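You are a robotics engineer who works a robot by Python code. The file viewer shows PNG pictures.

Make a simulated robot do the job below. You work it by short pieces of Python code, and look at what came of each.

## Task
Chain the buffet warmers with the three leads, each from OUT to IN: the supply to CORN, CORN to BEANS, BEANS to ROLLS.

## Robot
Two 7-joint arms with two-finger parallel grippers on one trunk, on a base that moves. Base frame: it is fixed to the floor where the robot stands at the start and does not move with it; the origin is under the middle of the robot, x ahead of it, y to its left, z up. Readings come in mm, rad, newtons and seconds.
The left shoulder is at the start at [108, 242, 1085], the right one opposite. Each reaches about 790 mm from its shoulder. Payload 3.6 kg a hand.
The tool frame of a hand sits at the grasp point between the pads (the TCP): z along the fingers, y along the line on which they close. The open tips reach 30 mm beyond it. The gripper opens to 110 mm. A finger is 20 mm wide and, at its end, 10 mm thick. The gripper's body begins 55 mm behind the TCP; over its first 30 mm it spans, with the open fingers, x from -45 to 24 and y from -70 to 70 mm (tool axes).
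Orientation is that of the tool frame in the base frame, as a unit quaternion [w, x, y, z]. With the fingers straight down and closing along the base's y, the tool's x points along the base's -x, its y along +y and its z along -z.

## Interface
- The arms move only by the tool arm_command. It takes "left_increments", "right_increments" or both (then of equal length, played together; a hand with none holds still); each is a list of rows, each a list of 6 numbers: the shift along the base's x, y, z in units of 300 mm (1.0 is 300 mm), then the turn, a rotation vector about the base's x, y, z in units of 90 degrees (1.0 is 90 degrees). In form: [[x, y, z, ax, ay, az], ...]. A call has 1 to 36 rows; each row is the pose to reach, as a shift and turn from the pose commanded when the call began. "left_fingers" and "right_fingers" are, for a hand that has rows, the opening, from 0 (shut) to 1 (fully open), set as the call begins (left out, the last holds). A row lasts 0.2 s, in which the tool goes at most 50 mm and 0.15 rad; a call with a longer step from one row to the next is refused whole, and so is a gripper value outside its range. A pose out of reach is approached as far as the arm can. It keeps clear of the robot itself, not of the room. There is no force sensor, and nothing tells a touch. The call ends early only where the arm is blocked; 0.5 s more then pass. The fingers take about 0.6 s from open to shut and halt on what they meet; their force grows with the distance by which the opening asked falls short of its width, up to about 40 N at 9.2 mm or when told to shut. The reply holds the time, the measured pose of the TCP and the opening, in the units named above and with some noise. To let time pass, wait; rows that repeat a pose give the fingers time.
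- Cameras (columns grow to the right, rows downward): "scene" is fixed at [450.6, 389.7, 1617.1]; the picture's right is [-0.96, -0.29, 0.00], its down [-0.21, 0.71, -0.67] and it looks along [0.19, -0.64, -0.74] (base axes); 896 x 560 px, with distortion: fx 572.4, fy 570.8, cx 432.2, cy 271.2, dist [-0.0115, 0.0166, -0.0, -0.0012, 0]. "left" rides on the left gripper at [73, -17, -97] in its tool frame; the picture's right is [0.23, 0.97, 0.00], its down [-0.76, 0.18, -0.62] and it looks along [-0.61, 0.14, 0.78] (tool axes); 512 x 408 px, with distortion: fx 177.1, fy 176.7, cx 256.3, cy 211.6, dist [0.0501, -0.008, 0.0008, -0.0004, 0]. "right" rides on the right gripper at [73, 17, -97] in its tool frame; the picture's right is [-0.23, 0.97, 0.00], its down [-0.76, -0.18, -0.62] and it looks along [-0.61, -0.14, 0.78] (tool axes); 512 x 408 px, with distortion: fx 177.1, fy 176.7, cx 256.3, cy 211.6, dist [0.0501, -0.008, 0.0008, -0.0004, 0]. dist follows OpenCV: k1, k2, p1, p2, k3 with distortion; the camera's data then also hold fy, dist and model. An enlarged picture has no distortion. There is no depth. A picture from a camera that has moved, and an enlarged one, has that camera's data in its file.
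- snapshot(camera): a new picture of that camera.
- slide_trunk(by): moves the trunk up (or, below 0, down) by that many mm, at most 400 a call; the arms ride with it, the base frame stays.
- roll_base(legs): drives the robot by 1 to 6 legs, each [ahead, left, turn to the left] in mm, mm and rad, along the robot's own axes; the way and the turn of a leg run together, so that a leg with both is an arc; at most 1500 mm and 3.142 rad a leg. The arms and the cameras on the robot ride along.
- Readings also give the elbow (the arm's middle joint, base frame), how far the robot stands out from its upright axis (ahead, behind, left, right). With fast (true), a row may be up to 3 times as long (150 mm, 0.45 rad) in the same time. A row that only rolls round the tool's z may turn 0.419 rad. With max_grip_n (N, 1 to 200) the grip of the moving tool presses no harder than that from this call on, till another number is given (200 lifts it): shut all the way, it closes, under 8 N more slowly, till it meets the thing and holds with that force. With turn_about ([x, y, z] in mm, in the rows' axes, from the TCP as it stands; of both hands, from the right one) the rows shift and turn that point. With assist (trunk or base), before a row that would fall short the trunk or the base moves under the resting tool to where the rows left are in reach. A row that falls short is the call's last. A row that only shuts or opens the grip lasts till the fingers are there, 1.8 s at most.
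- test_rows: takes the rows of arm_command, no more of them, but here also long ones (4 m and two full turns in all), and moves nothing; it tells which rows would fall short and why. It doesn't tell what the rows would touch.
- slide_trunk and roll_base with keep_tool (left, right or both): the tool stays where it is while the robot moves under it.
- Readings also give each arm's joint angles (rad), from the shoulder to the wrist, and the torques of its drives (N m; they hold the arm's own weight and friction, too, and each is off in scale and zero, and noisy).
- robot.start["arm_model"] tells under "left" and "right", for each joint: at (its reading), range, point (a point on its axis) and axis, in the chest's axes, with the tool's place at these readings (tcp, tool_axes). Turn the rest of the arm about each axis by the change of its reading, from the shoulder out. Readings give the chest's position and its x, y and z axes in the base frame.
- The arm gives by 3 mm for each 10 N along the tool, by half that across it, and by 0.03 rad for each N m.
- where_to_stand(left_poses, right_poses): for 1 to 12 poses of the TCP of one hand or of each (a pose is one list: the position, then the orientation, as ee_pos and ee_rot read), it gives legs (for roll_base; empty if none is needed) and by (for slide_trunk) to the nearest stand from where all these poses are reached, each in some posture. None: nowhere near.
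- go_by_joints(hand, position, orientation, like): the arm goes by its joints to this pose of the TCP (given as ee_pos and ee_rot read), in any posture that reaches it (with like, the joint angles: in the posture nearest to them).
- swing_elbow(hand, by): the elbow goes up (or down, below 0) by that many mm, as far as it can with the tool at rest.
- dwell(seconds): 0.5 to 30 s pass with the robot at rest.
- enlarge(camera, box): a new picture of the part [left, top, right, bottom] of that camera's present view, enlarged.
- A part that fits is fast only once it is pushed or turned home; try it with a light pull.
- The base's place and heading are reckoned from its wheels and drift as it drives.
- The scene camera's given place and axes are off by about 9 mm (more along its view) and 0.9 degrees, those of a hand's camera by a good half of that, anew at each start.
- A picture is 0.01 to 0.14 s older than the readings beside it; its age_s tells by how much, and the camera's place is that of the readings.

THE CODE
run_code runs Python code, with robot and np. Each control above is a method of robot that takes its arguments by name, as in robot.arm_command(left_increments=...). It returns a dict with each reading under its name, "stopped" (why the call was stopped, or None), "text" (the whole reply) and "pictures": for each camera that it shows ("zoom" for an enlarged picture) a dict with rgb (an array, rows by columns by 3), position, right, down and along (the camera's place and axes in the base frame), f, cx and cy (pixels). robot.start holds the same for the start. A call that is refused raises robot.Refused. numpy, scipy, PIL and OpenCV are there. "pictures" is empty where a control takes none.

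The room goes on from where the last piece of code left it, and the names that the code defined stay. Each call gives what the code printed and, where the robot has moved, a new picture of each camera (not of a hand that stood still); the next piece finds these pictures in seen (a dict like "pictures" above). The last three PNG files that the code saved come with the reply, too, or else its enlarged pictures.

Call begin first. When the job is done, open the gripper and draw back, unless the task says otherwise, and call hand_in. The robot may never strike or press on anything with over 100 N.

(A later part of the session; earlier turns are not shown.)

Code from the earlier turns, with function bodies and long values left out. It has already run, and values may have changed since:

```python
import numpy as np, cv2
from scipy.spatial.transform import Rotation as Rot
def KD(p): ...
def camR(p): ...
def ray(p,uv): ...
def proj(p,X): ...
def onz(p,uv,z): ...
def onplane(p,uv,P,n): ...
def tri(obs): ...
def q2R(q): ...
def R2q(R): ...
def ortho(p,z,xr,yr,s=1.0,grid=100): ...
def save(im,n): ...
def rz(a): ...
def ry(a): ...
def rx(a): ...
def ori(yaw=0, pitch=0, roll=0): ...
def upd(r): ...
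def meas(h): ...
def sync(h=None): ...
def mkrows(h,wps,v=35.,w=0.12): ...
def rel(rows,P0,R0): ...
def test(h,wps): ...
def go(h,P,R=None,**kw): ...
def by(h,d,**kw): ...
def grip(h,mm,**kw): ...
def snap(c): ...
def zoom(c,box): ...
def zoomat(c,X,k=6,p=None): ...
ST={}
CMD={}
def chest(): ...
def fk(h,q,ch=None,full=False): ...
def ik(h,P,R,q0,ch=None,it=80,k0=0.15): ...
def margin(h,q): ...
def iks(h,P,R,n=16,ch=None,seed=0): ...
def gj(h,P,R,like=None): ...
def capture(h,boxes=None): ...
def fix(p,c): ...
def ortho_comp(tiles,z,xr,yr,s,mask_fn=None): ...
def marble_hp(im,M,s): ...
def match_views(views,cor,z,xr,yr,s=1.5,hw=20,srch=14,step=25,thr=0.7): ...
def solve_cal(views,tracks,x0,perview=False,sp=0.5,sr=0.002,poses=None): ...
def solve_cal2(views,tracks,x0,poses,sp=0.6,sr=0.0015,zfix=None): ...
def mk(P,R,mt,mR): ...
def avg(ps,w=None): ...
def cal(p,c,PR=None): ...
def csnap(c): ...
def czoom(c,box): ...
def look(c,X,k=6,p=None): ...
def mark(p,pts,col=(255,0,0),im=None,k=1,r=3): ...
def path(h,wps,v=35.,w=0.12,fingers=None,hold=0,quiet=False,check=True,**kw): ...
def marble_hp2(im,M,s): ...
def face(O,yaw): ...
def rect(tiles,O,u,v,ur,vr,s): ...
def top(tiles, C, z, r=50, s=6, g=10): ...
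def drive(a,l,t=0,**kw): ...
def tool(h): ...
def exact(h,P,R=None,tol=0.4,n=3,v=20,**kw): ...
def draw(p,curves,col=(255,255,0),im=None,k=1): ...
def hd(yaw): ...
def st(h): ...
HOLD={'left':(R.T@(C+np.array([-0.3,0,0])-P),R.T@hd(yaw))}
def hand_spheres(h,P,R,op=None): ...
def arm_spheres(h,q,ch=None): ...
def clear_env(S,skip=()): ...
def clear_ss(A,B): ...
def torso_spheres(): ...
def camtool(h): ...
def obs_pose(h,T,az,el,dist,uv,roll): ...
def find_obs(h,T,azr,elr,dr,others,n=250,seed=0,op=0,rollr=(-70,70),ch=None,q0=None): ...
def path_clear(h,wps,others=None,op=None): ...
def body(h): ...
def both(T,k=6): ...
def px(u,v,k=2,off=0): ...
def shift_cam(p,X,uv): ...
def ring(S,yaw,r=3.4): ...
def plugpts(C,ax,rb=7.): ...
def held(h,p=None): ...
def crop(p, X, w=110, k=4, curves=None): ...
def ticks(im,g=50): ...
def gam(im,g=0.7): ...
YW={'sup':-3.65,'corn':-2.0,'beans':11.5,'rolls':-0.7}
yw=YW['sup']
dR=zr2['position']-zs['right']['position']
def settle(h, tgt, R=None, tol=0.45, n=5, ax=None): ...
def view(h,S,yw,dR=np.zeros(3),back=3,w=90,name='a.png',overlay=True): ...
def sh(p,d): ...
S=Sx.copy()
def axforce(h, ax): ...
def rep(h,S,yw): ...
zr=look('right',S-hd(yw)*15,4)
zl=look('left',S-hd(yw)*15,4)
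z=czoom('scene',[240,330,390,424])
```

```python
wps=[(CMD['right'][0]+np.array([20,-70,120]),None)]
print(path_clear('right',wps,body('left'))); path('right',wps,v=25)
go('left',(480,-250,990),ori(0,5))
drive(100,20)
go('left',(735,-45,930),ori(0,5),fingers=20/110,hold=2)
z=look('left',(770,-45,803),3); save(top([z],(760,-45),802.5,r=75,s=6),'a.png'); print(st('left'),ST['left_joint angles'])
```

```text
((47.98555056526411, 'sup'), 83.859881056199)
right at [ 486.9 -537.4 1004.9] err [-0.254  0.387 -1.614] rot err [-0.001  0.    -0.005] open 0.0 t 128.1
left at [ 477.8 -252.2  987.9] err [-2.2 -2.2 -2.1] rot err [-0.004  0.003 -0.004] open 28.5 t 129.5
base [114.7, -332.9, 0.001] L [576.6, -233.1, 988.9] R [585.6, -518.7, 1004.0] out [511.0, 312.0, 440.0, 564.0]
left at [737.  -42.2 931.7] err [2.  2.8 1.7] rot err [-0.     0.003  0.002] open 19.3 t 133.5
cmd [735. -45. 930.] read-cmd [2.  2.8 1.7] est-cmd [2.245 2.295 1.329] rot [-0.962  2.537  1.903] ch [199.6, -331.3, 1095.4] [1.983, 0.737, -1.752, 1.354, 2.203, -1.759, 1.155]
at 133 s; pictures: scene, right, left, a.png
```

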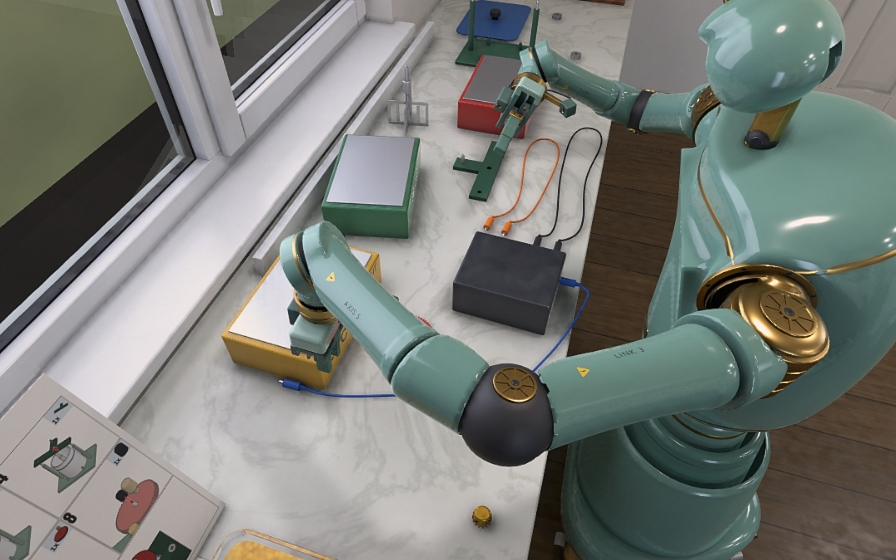

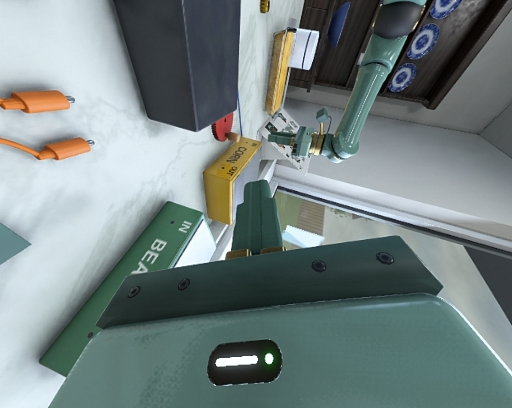

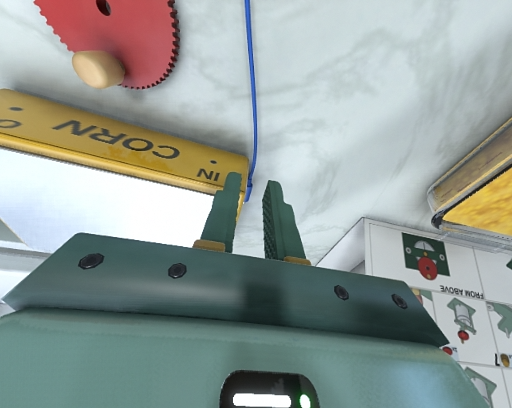

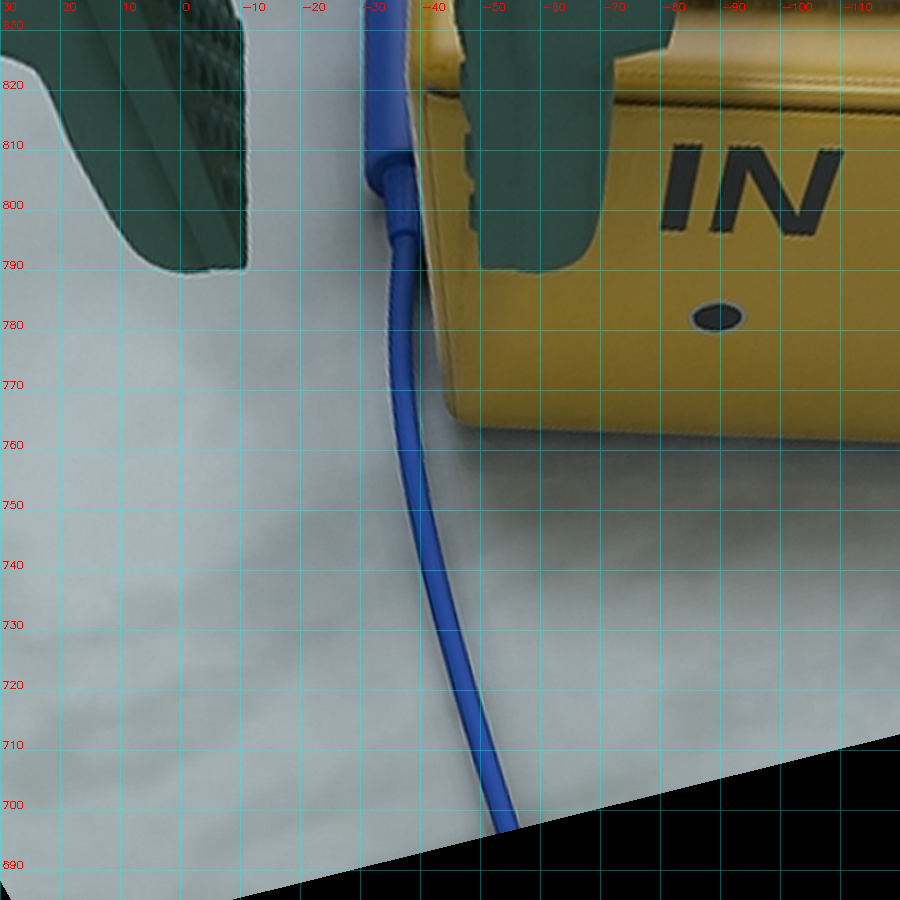

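```python
def rebias(h,k=0.8):
    p,r=tool(h); CMD[h]=(CMD[h][0]+k*(p-CMD[h][0]),CMD[h][1])
rebias('left')
Rc=ori(12,3); Pc=np.array([738,-42.5,800.0])-Rc[:,2]*30
go('left',Pc+[0,0,12],Rc,v=18,hold=2); print(st('left'),ST['left_joint torques'])
go('left',Pc+[0,0,0.0],Rc,v=4,hold=3); print(st('left'),ST['left_joint torques'])
z0=look('left',Pc+[0,0,-28],5)
grip('left',0,hold=3,max_grip_n=15); print(st('left'),ST['left_joint torques'])
z1=look('left',Pc+[0,0,-28],5); save(np.hstack([z0['rgb'],z1['rgb']]),'a.png')
```

```text
left at [736.4 -44.7 839.9] err [-0.064 -1.874 -2.059] rot err [ 0.001 -0.002  0.001] open 19.3 t 134.9
cmd [736.464 -42.826 841.959] read-cmd [-0.064 -1.874 -2.059] est-cmd [-0.404 -2.128 -1.645] rot [-0.163 -1.295  0.963] ch [199.7, -331.1, 1095.4] [17.07, 0.07, 6.49, -0.42, -0.05, 0.14, -0.2]
left at [736. -43. 830.] err [-0.464 -0.174  0.041] rot err [ 0.001 -0.002 -0.001] open 19.3 t 136.2
cmd [736.464 -42.826 829.959] read-cmd [-0.464 -0.174  0.041] est-cmd [-0.649 -0.764 -0.043] rot [-0.088 -1.569 -0.519] ch [199.4, -331.2, 1095.5] [15.96, -0.77, 5.89, -0.88, -0.19, 0.19, -0.13]
left at [736.3 -43.1 830. ] err [-0.164 -0.274  0.041] rot err [ 0.001 -0.002 -0.001] open 3.2 t 138.4
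cmd [736.464 -42.826 829.959] read-cmd [-0.164 -0.274  0.041] est-cmd [-0.337 -0.851 -0.037] rot [ 0.323 -2.01  -0.859] ch [199.6, -331.3, 1095.4] [16.01, 0.37, 5.93, -0.68, -0.29, -0.02, -0.1]
at 138 s; pictures: scene, left, a.png
```

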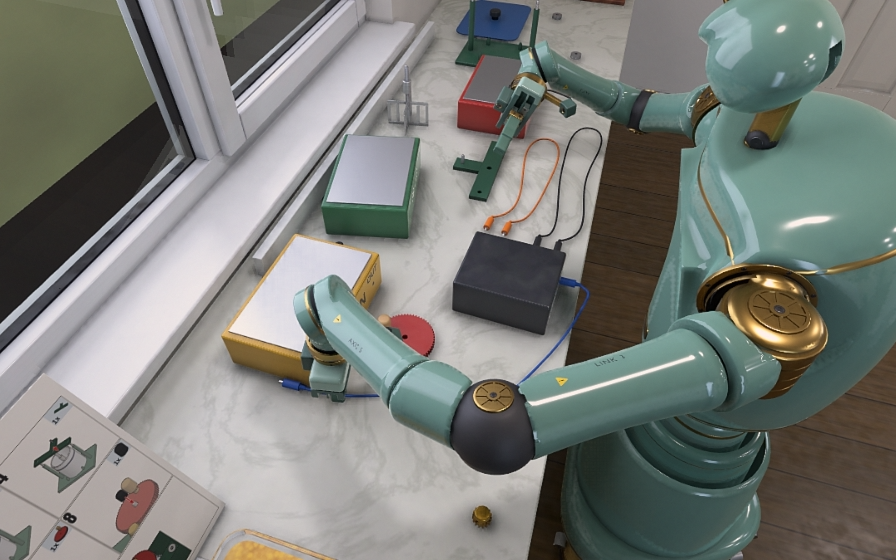

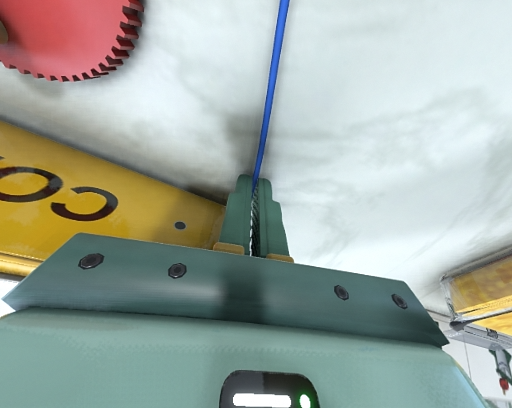

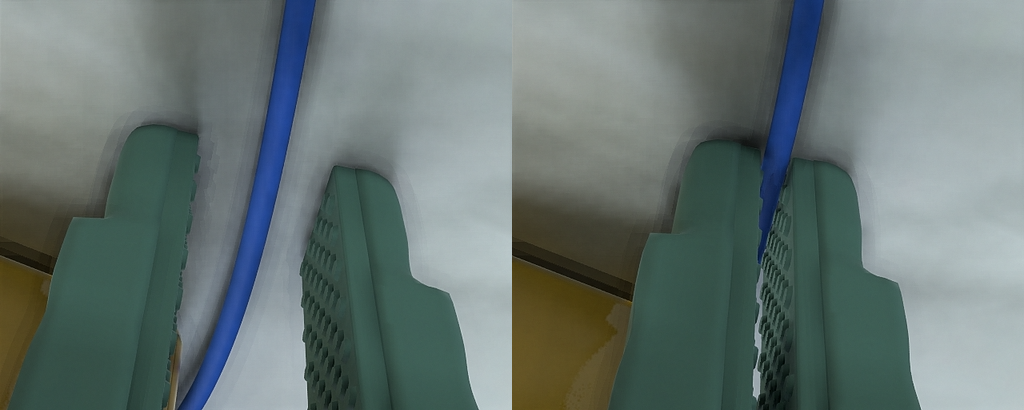

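```python
p0=CMD['left'][0].copy()
path('left',[(p0+[-3,3,4],None),(p0+[-70,38,4],ori(8,3))],v=6,hold=2)
z=czoom('scene',[240,330,390,424]); save(z['rgb'],'b.png')
```

```text
left at [663.9  -7.  831.3] err [-2.564 -2.174 -2.659] rot err [ 0.     0.    -0.003] open 3.2 t 142.0
at 142 s; pictures: scene, left, b.png
```

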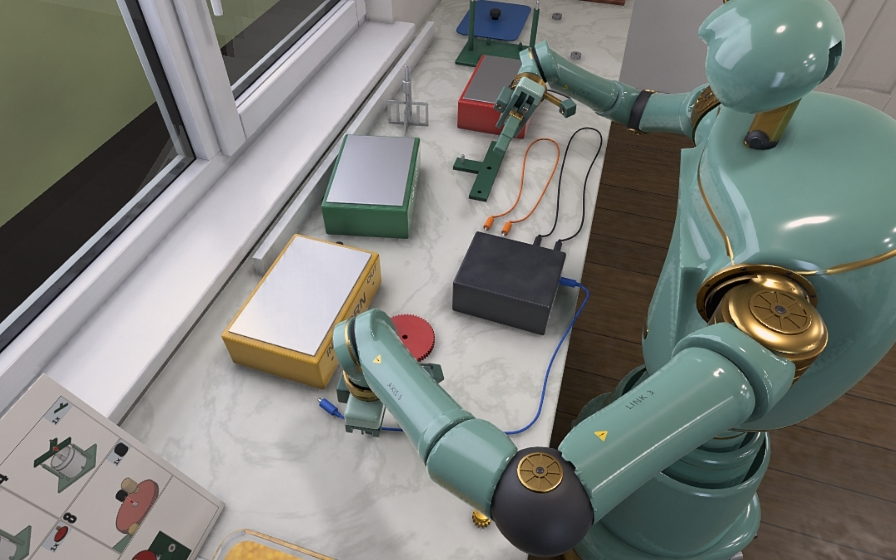

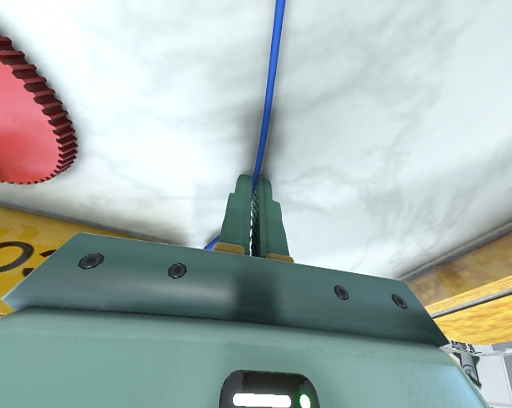

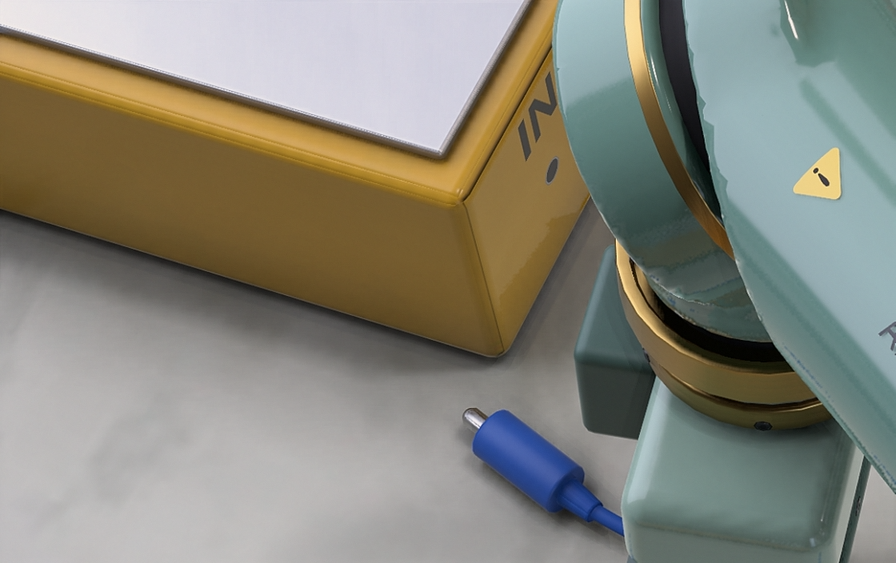

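```python
grip('left',24,hold=2,max_grip_n=200)
by('left',(0,0,40),v=12)
go('left',(735,-15,905),ori(-15,6),v=20,hold=2); print(st('left'))
z=look('left',(740,-22,807),4); save(top([z],(740,-22),807,r=45,s=8),'a.png')
```

```text
left at [664.4  -7.  830.8] err [-2.064 -2.174 -3.159] rot err [-0.002  0.002 -0.003] open 24.5 t 143.0
left at [663.   -7.6 873.4] err [-3.464 -2.774 -0.559] rot err [-0.002  0.002 -0.003] open 24.5 t 144.4
left at [731.4 -18.2 904. ] err [-3.6 -3.2 -1. ] rot err [ 0.001 -0.002  0.003] open 24.5 t 146.0
cmd [735. -15. 905.] read-cmd [-3.6 -3.2 -1. ] est-cmd [-3.871 -3.191 -1.065] rot [ 1.17  -1.825  3.158] ch [200.6, -331.9, 1096.4]
at 146 s; pictures: scene, left, a.png
```

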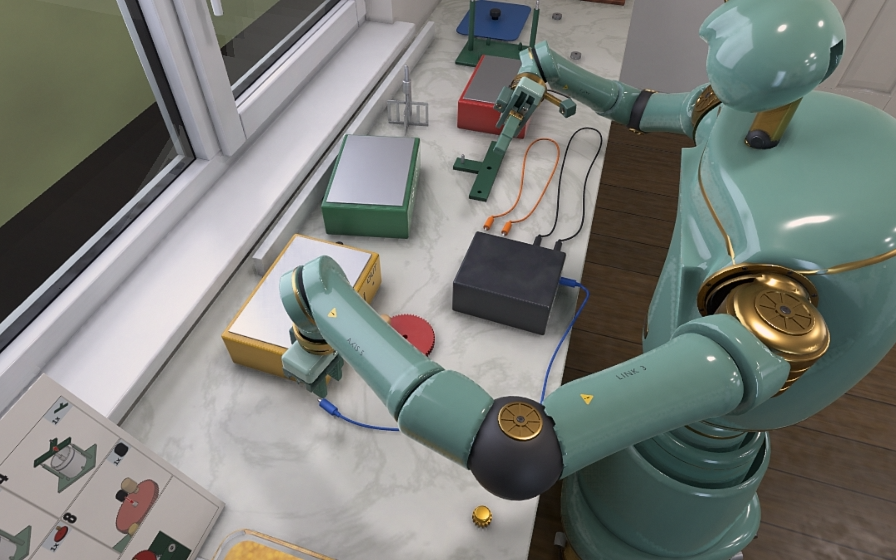

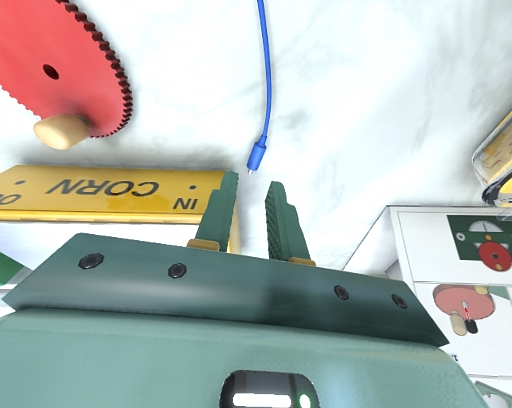

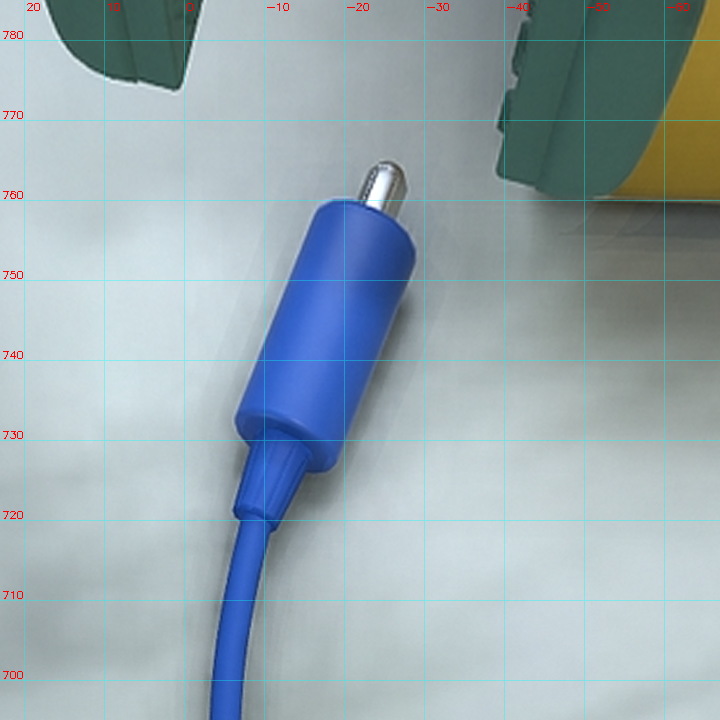

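```python
src16 = r'''
def hover(h,C,yaw,pitch=6,op=24,back=1.5,dep=24.3):
    Rg=ori(yaw,pitch); Pg=np.array(C,float)-hd(yaw)*back-Rg[:,2]*dep
    rebias(h); go(h,Pg-Rg[:,2]*17,Rg,v=18,hold=3,fingers=op/110); print(st(h))
    z=look(h,C,5); return Pg,Rg,z
def take(h,C,yaw,Pg,Rg):
    rebias(h,0.5); go(h,Pg+[0,0,1.0],Rg,v=5,hold=3,quiet=True); settle(h,Pg,Rg,tol=0.7,n=3) if False else None
    e=Pg-tool(h)[0]; by(h,e*0.8,hold=3,quiet=True); print('pre',tool(h)[0]-Pg,ST[h+'_joint torques'])
    z0=look(h,C,5); grip(h,0,hold=3); z1=look(h,C,5)
    P,R=z1['tool']; c=R.T@(C-P); c[1]=0; a=R.T@hd(yaw); a[1]=0; a/=np.linalg.norm(a); HOLD[h]=(c,a); print(HOLD[h])
    return z0,z1
'''
open('h.py','a').write(src16); exec(src16)
C=np.array([742.8,-17.5,807]); yaw=-20.6
Pg,Rg,z=hover('left',C,yaw)
save(draw(z,plugpts(C,hd(yaw)),k=2),'a.png')
```

```text
left at [738.8 -15.5 846.9] err [ 1.445 -0.047 -1.174] rot err [ 0.002 -0.001  0.001] open 24.5 t 147.4
cmd [737.355 -15.453 848.074] read-cmd [ 1.445 -0.047 -1.174] est-cmd [ 1.274 -0.301 -1.146] rot [ 2.434 -0.558  1.071] ch [200.6, -331.8, 1096.4]
at 147 s; pictures: scene, left, a.png
```

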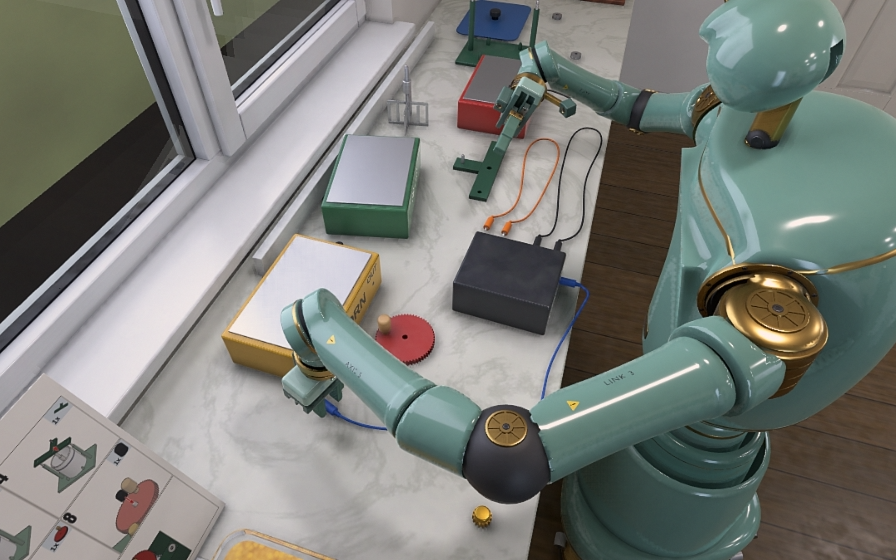

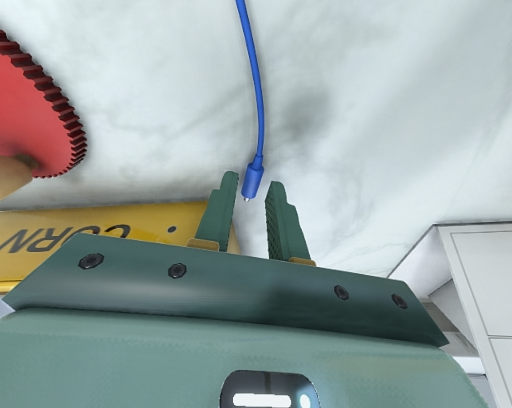

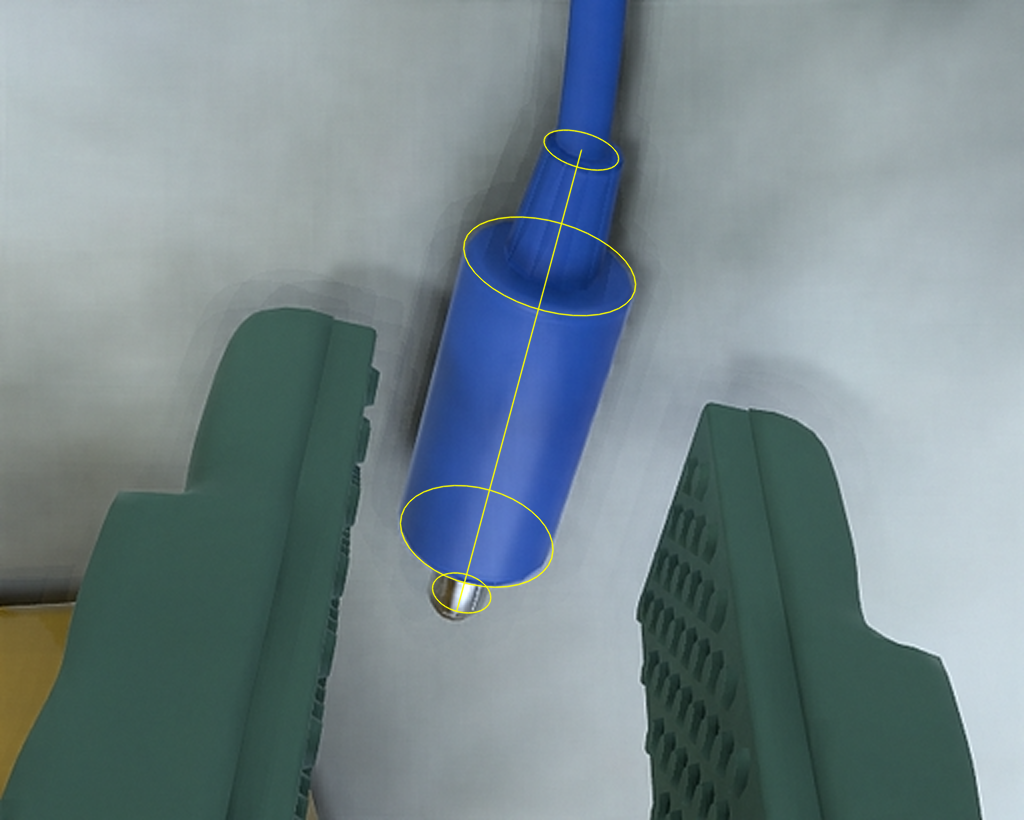

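```python
z0,z1=take('left',C,yaw,Pg,Rg)
by('left',(-4,2,32),v=8,quiet=True)
S=np.array([760.3,-85.5,837.3]); yw=YW['corn']; Ri=ori(yw,6)
Ppre=S-hd(yw)*(23.2+20)-Ri@HOLD['left'][0]
path('left',[(np.array([712,-25,865]),ori(-10,6)),(Ppre,Ri)],v=10,hold=2)
z2=look('left',held('left')[0]+hd(yw)*10,4)
save(np.hstack([draw(z0,plugpts(C,hd(yaw))),draw(z1,plugpts(*held('left',z1))),draw(z2,plugpts(*held('left',z2))+[ring(S,yw,3.8)])]),'a.png')
Pi=S-hd(yw)*14-Ri@HOLD['left'][0]; qh,_,_=ik('left',Pi,Ri,ST['left_joint angles'])
others=np.vstack([hand_spheres('left',Pi,Ri),arm_spheres('left',qh),body('left')])
src17 = r'''
def find_obs(h,T,azr,elr,dr,others,n=250,seed=0,op=0,rollr=(-80,80),ch=None,q0=None):
    rng=np.random.default_rng(seed); out=[]; tor=torso_spheres(); q0=ST[h+'_joint angles'] if q0 is None else q0
    for i in range(n):
        a=(rng.uniform(*azr),rng.uniform(*elr),rng.uniform(*dr),(rng.uniform(150,360),rng.uniform(85,140)),rng.uniform(*rollr))
        P,R=obs_pose(h,T,*a); S=hand_spheres(h,P,R,op)
        c=min(clear_env(S)[0],clear_ss(S,others),clear_ss(S,tor))
        if c<25: continue
        q,e,er=ik(h,P,R,q0,ch,it=45)
        if e>1 or er>0.01: continue
        A=arm_spheres(h,q,ch); c=min(c,clear_env(A)[0],clear_ss(A,others),clear_ss(A[:6],tor)+15); m=margin(h,q).min()
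        if c<25 or m<0.12: continue
        out.append((min(c,45)/45+min(m,0.5)*2-a[2]/150-a[1]/40-np.abs(q-q0).max()*0.15,c,m,a,P,R,q))
    out.sort(key=lambda o:-o[0])
    for o in out[:4]: print('score %.2f clear %.0f margin %.2f'%o[:3],np.round(np.r_[o[3][:3],o[3][3],o[3][4]]),o[4],o[6])
    return out
'''
open('h.py','a').write(src17); exec(src17)
out=find_obs('right',S,(66,76),(14,30),(200,340),others,n=800); print(ST['right_joint angles'])
```

```text
pre [ 0.503 -0.31   0.365] [16.59, 0.76, 6.53, 0.01, 0.03, 0.1, -0.11]
left at [739.7 -16.9 831.4] err [ 0.492  0.086 -0.186] rot err [ 0.002 -0.001  0.001] open 12.5 t 151.0
(array([-0.66 ,  0.   , 24.754]), array([-0.995,  0.   ,  0.104]))
left at [715.  -85.1 860.9] err [ 1.116 -1.221 -0.949] rot err [ 0.    -0.003 -0.005] open 12.5 t 154.9
score -0.48 clear 41 margin 0.52 [ 74.  14. 286. 275.  91.  15.] [ 754.693 -250.008  941.567] [ 1.174  0.123 -0.756  1.328  1.592 -1.032 -0.085]
score -0.52 clear 54 margin 0.50 [ 76.  14. 288. 154. 106. -30.] [ 653.292 -234.092  934.477] [ 1.195  0.102 -0.786  1.365  2.038 -1.519 -0.801]
score -0.54 clear 47 margin 0.50 [ 71.  20. 273. 156. 137. -46.] [ 640.481 -204.637  912.775] [ 1.358  0.095 -1.067  1.441  1.799 -1.44  -0.632]
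score -0.55 clear 44 margin 0.51 [ 71.  15. 292. 170.  91. -16.] [ 665.003 -232.145  956.962] [ 1.132  0.107 -0.717  1.432  1.959 -1.357 -0.607]
[0.705, 0.918, -0.209, 2.058, 2.407, -1.372, 0.822]
at 155 s; pictures: scene, left, a.png
```

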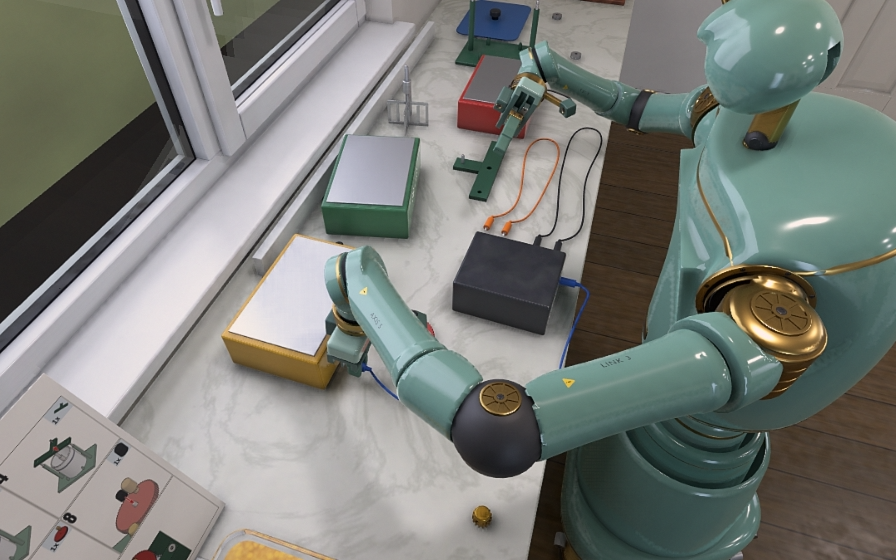

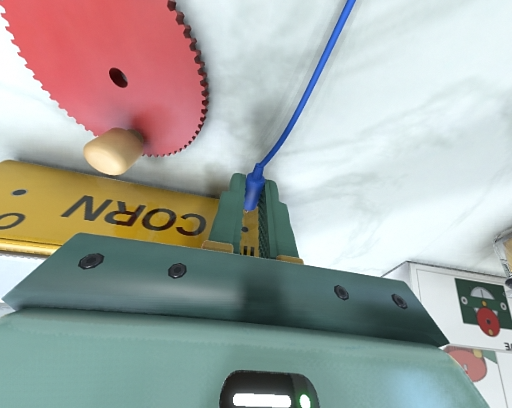

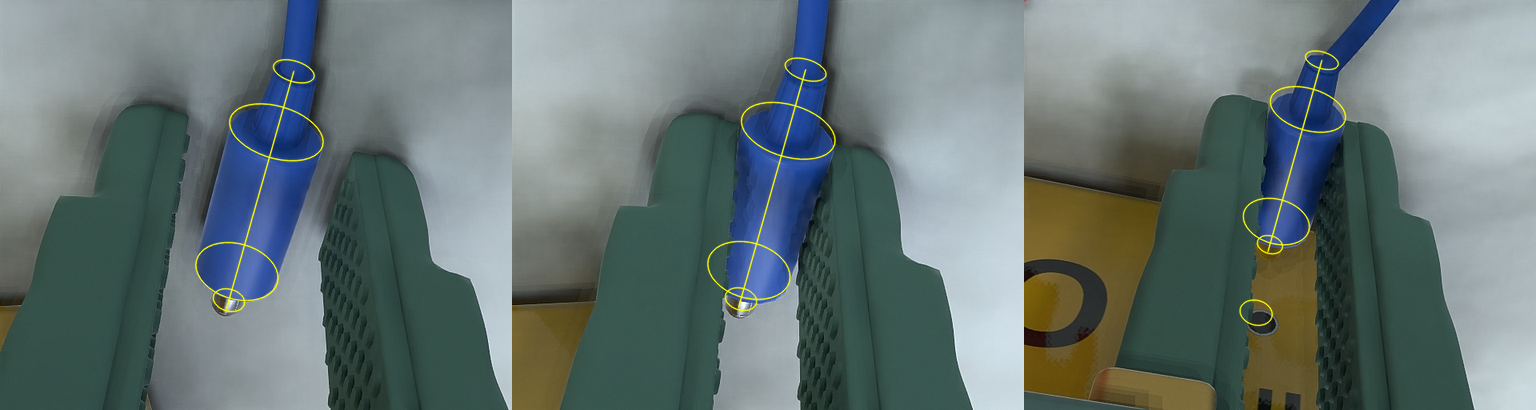

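```python
Po,Ro,qo=out[1][4:7]
wps=[(Po+np.array([-20,-90,70]),Ro),(Po,Ro)]
c=path_clear('right',wps,body('left'),0); t=test('right',wps); print(c,t)
assert c[0][0]>25 and c[1]>25
path('right',wps,v=25); upd(robot.dwell(seconds=1))
zl=look('left',S-hd(yw)*12,6); zr=look('right',S-hd(yw)*30,6)
Cn,an=held('left',zl)
a=draw(zl,plugpts(Cn,an)+[ring(S,yw,3.8)],k=2); b=draw(zr,plugpts(Cn,an)+[ring(S,yw,3.8)],k=2)
save(np.hstack([ticks(gam(a))[:,200:800],ticks(gam(b))]),'a.png')
```

```text
((44.58320635877446, 'table'), 57.39269158723252) every row is in reach
right at [ 653.3 -234.5  935.7] err [ 0.008 -0.408  1.223] rot err [-0.001 -0.003  0.005] open 0.0 t 160.0
at 161 s; pictures: scene, right, a.png
```

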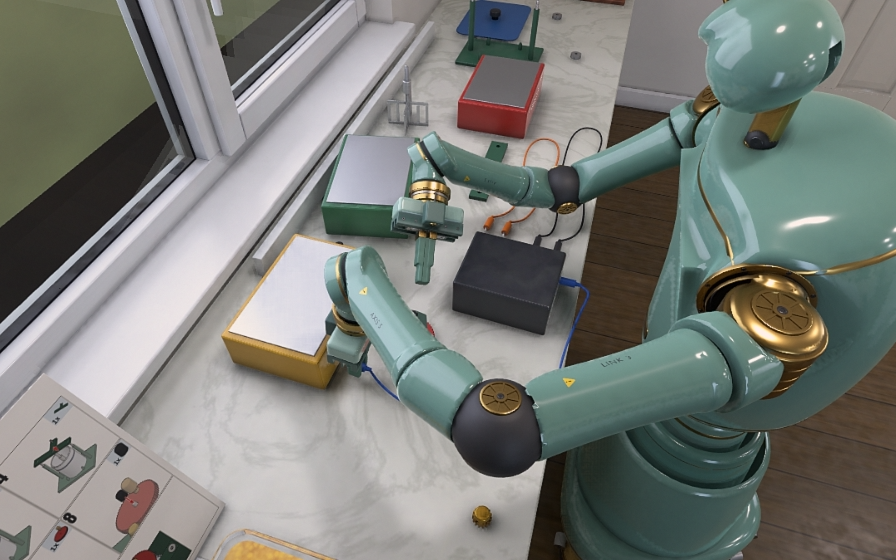

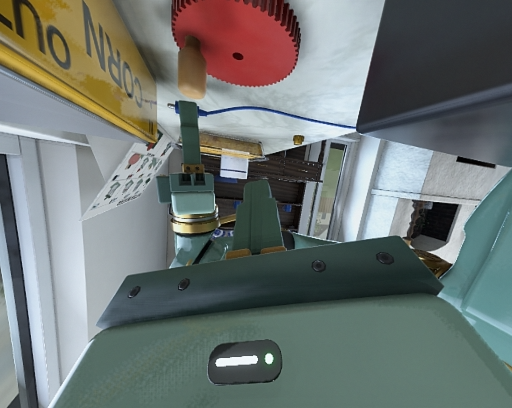

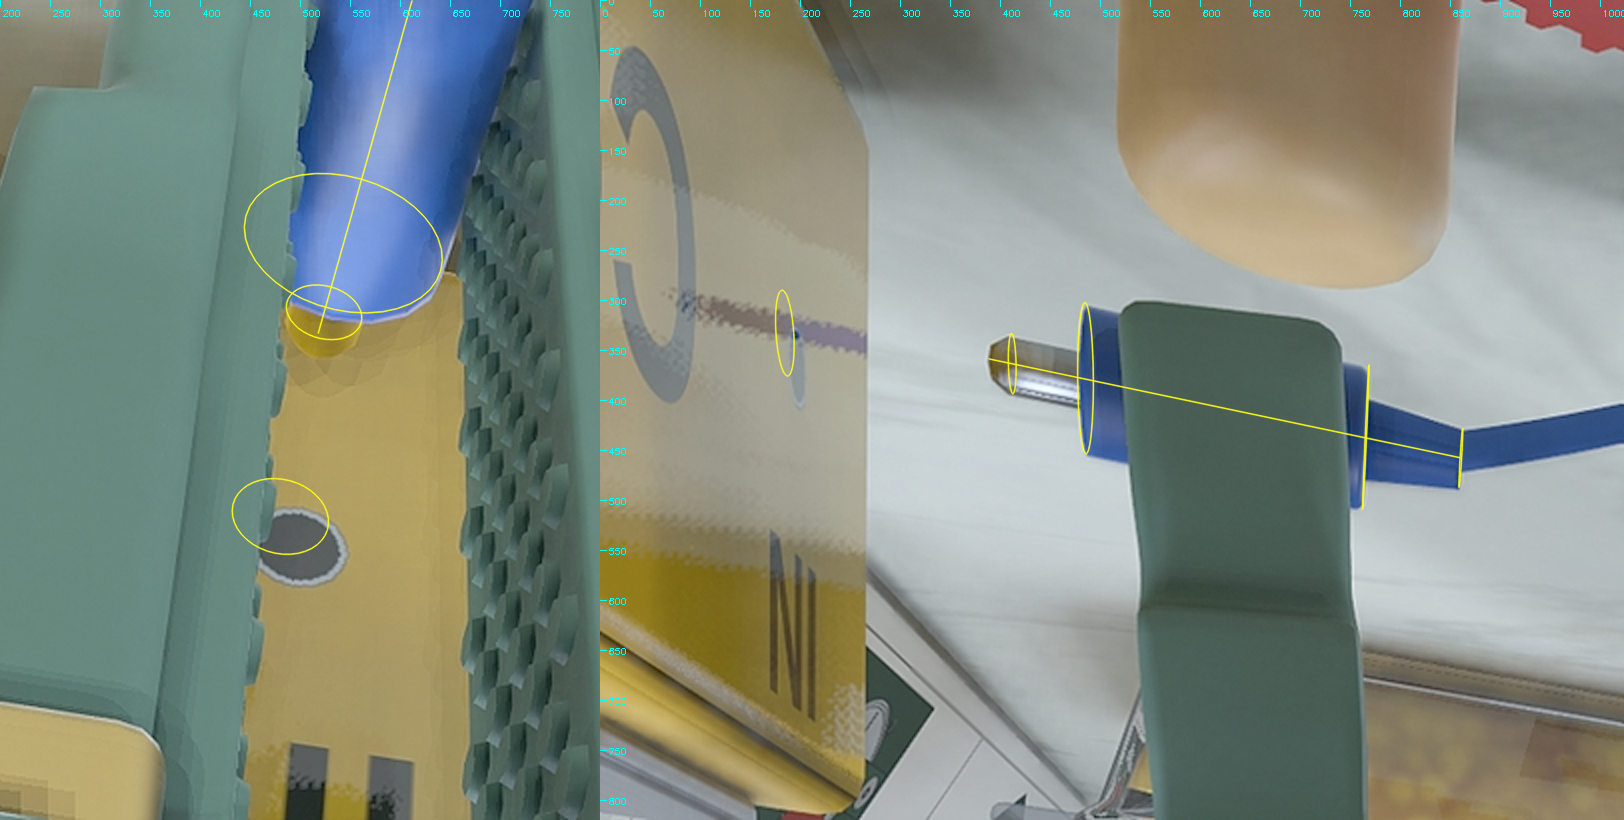

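```python
src18 = r'''
def register(h,zh,zo,pin_h,pin_o,sock_h,sock_o,yw,rear_o=None):
    # pixel of the pin's ring (21 mm from the body's centre) and of the socket in holder's and observer's picture
    Px,e1=tri([(zh,pin_h),(zo,pin_o)]); Sx,e2=tri([(zh,sock_h),(zo,sock_o)])
    P,R=zh['tool']; an=R@HOLD[h][1]
    o,d=ray(zh,pin_h); Ph=o+d*((Px-o)@d)
    if rear_o is not None:
        n=np.cross(an,[0,0,1.]); n/=np.linalg.norm(n)
        a=onplane(zo,pin_o,Px,n)-onplane(zo,rear_o,Px,n); print('len',np.linalg.norm(a)); an=a/np.linalg.norm(a)
    HOLD[h]=(R.T@(Ph-21*an-P),R.T@an); S=Ph+(Sx-Px)
    o2,d2=ray(zo,pin_o); v=Ph-o2; dR=v-d2*(v@d2)
    print('res',e1,e2,'S',S,'S-tip',rz(yw).T@(S-Ph-2.2*an),'axis pitch',np.degrees(np.arcsin(an[2])),'yaw',np.degrees(np.arctan2(an[1],an[0])),'HOLD',HOLD[h]); return S,dR
def aligned(h,yw):
    # tool orientation that puts the held plug's axis on the socket's axis
    R=tool(h)[1]; a=R@HOLD[h][1]; v=np.cross(a,hd(yw)); return Rot.from_rotvec(v).as_matrix()@R
'''
open('h.py','a').write(src18); exec(src18)
um=proj(zl,Cn+21*an)
S,dR=register('left',zl,zr,(um[0]-1,um[1]+6),px(412,366),px(499,547),px(196,366),yw,px(861,459))
Ri=aligned('left',yw); rebias('left',0.5)
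tgt=S-hd(yw)*(23.2+2.8)-Ri@HOLD['left'][0]
go('left',tgt-hd(yw)*3,Ri,v=6,hold=2)
settle('left',tgt,Ri,ax=hd(yw))
cl,cr=view('left',S,yw,dR)
```

```text
len 45.04442584746351
res [0.36, 0.36] [0.37, 0.37] S [760.166 -83.811 840.272] S-tip [18.157  2.476  3.627] axis pitch 0.29573706250116805 yaw -2.2515459906876796 HOLD (array([-1.205, -0.002, 24.091]), array([-0.995, -0.   ,  0.102]))
left at [728.3 -82.4 864.2] err [0.76  0.258 0.084] rot err [ 0.    -0.004 -0.005] open 12.5 t 162.1
left settled after 2 err [-0.537 -0.075 -0.266] cmd-tgt [-0.564 -0.56  -0.225]
model S-tip [3.201 0.2   0.116]
at 165 s; pictures: scene, left, a.png
```

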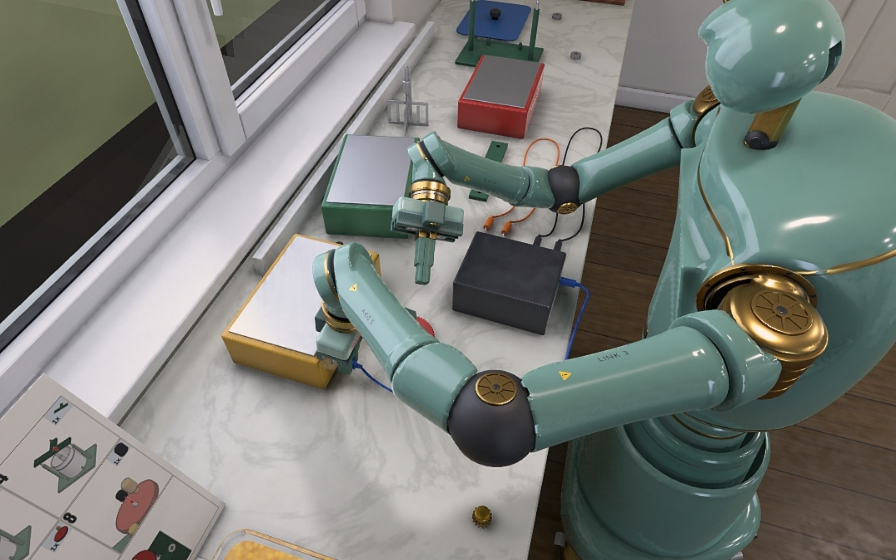

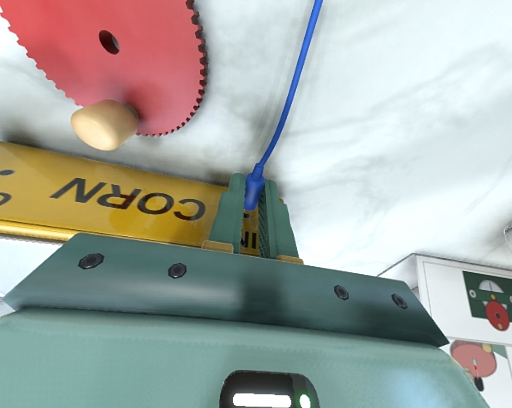

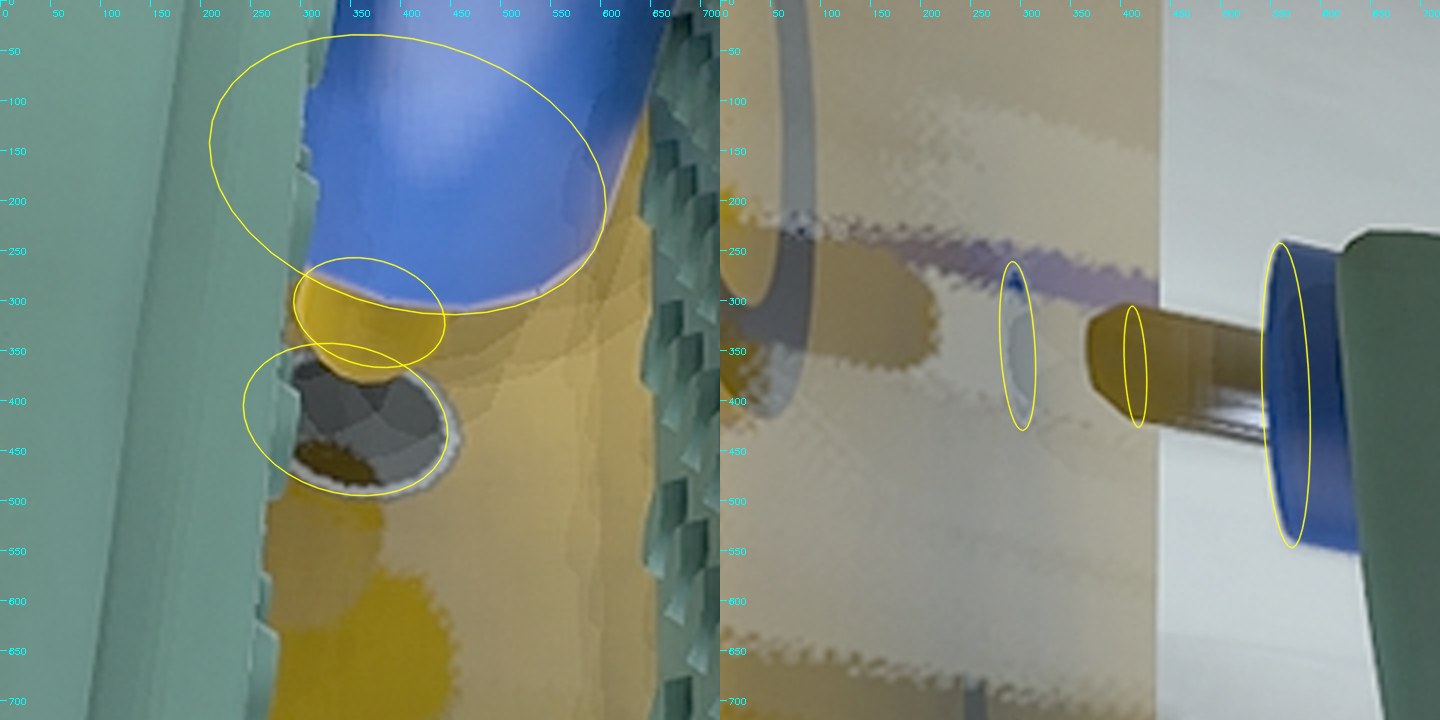

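```python
S=S+rz(yw)@np.array([0,0.55,0])
by('left',rz(yw)@np.array([1.0,0.8,0.1]),v=2,hold=3,quiet=True); rep('left',S,yw); Cn,an=held('left'); print(rz(yw).T@(S-Cn-23.2*an))
by('left',hd(yw)*5.5,v=1.5,hold=2,quiet=True); rep('left',S,yw)
cl,cr=view('left',S,yw,dR)
```

```text
F 0.2 depth -1.01 est-cmd [1.214 0.387 0.318] open 12.5
[ 1.012  0.071 -0.326]
F 4.0 depth 0.65 est-cmd [-2.408 -0.528  0.582] open 12.5
model S-tip [-0.652  0.916 -0.35 ]
at 167 s; pictures: scene, left, a.png
```

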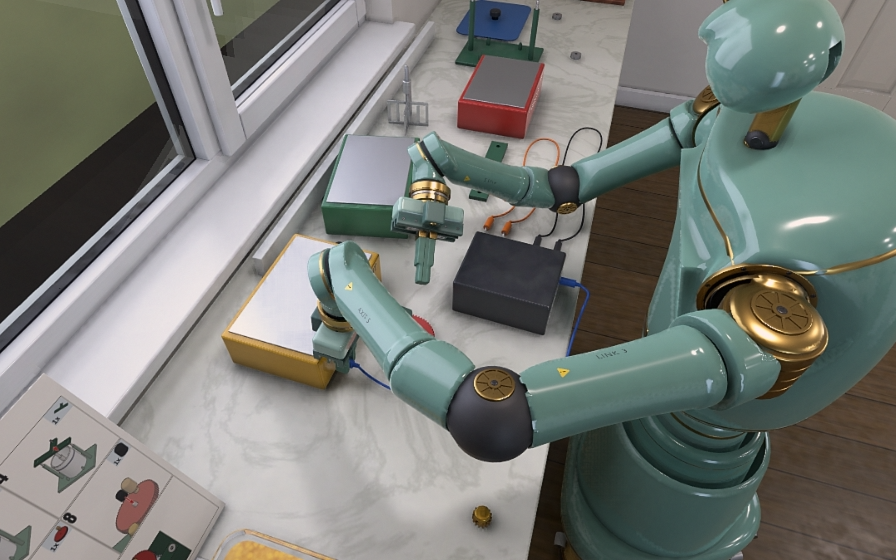

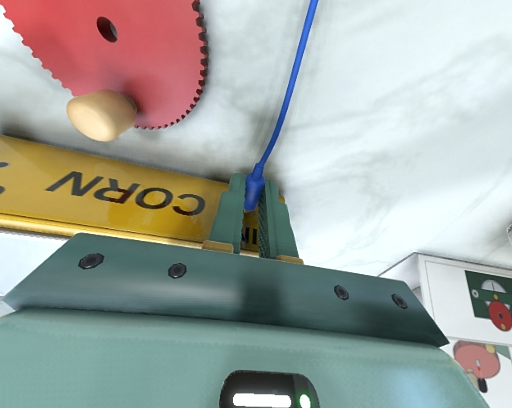

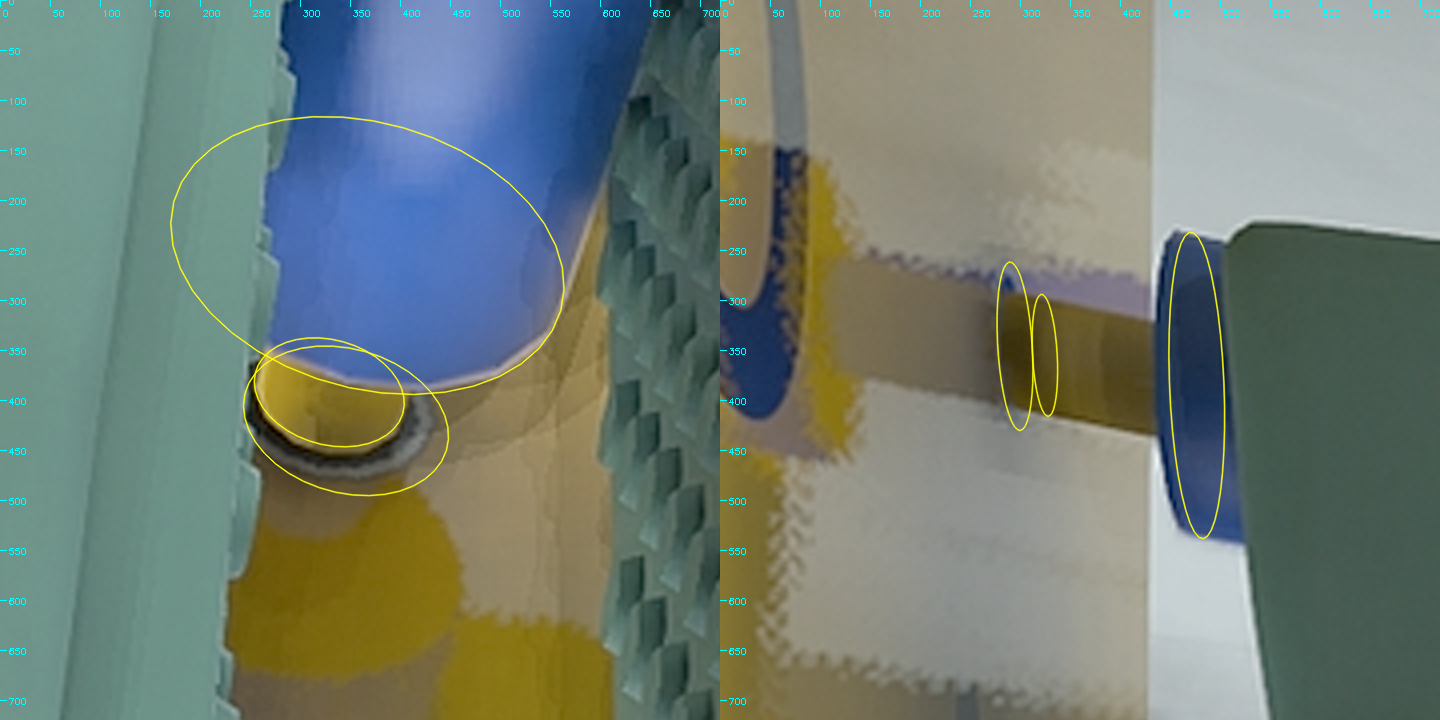

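```python
def push(h,S,yw,full=8.6,Fmax=16,n=10):
    for i in range(n):
        by(h,hd(yw)*2.0,v=1,hold=2,quiet=True); F,d=rep(h,S,yw)
        if F>Fmax or (d>full and F>7): break
push('left',S,yw)
cl,cr=view('left',S,yw,dR,overlay=False)
```

```text
F 5.9 depth 3.80 est-cmd [-1.277 -0.383  1.181] open 12.5
F 7.7 depth 3.27 est-cmd [-3.793 -0.778  0.581] open 12.5
F 13.1 depth 4.86 est-cmd [-4.031  0.478  0.989] open 12.5
F 10.8 depth 9.48 est-cmd [-1.502 -0.415  1.137] open 12.5
model S-tip [-9.479  0.804 -0.817]
at 170 s; pictures: scene, left, a.png
```

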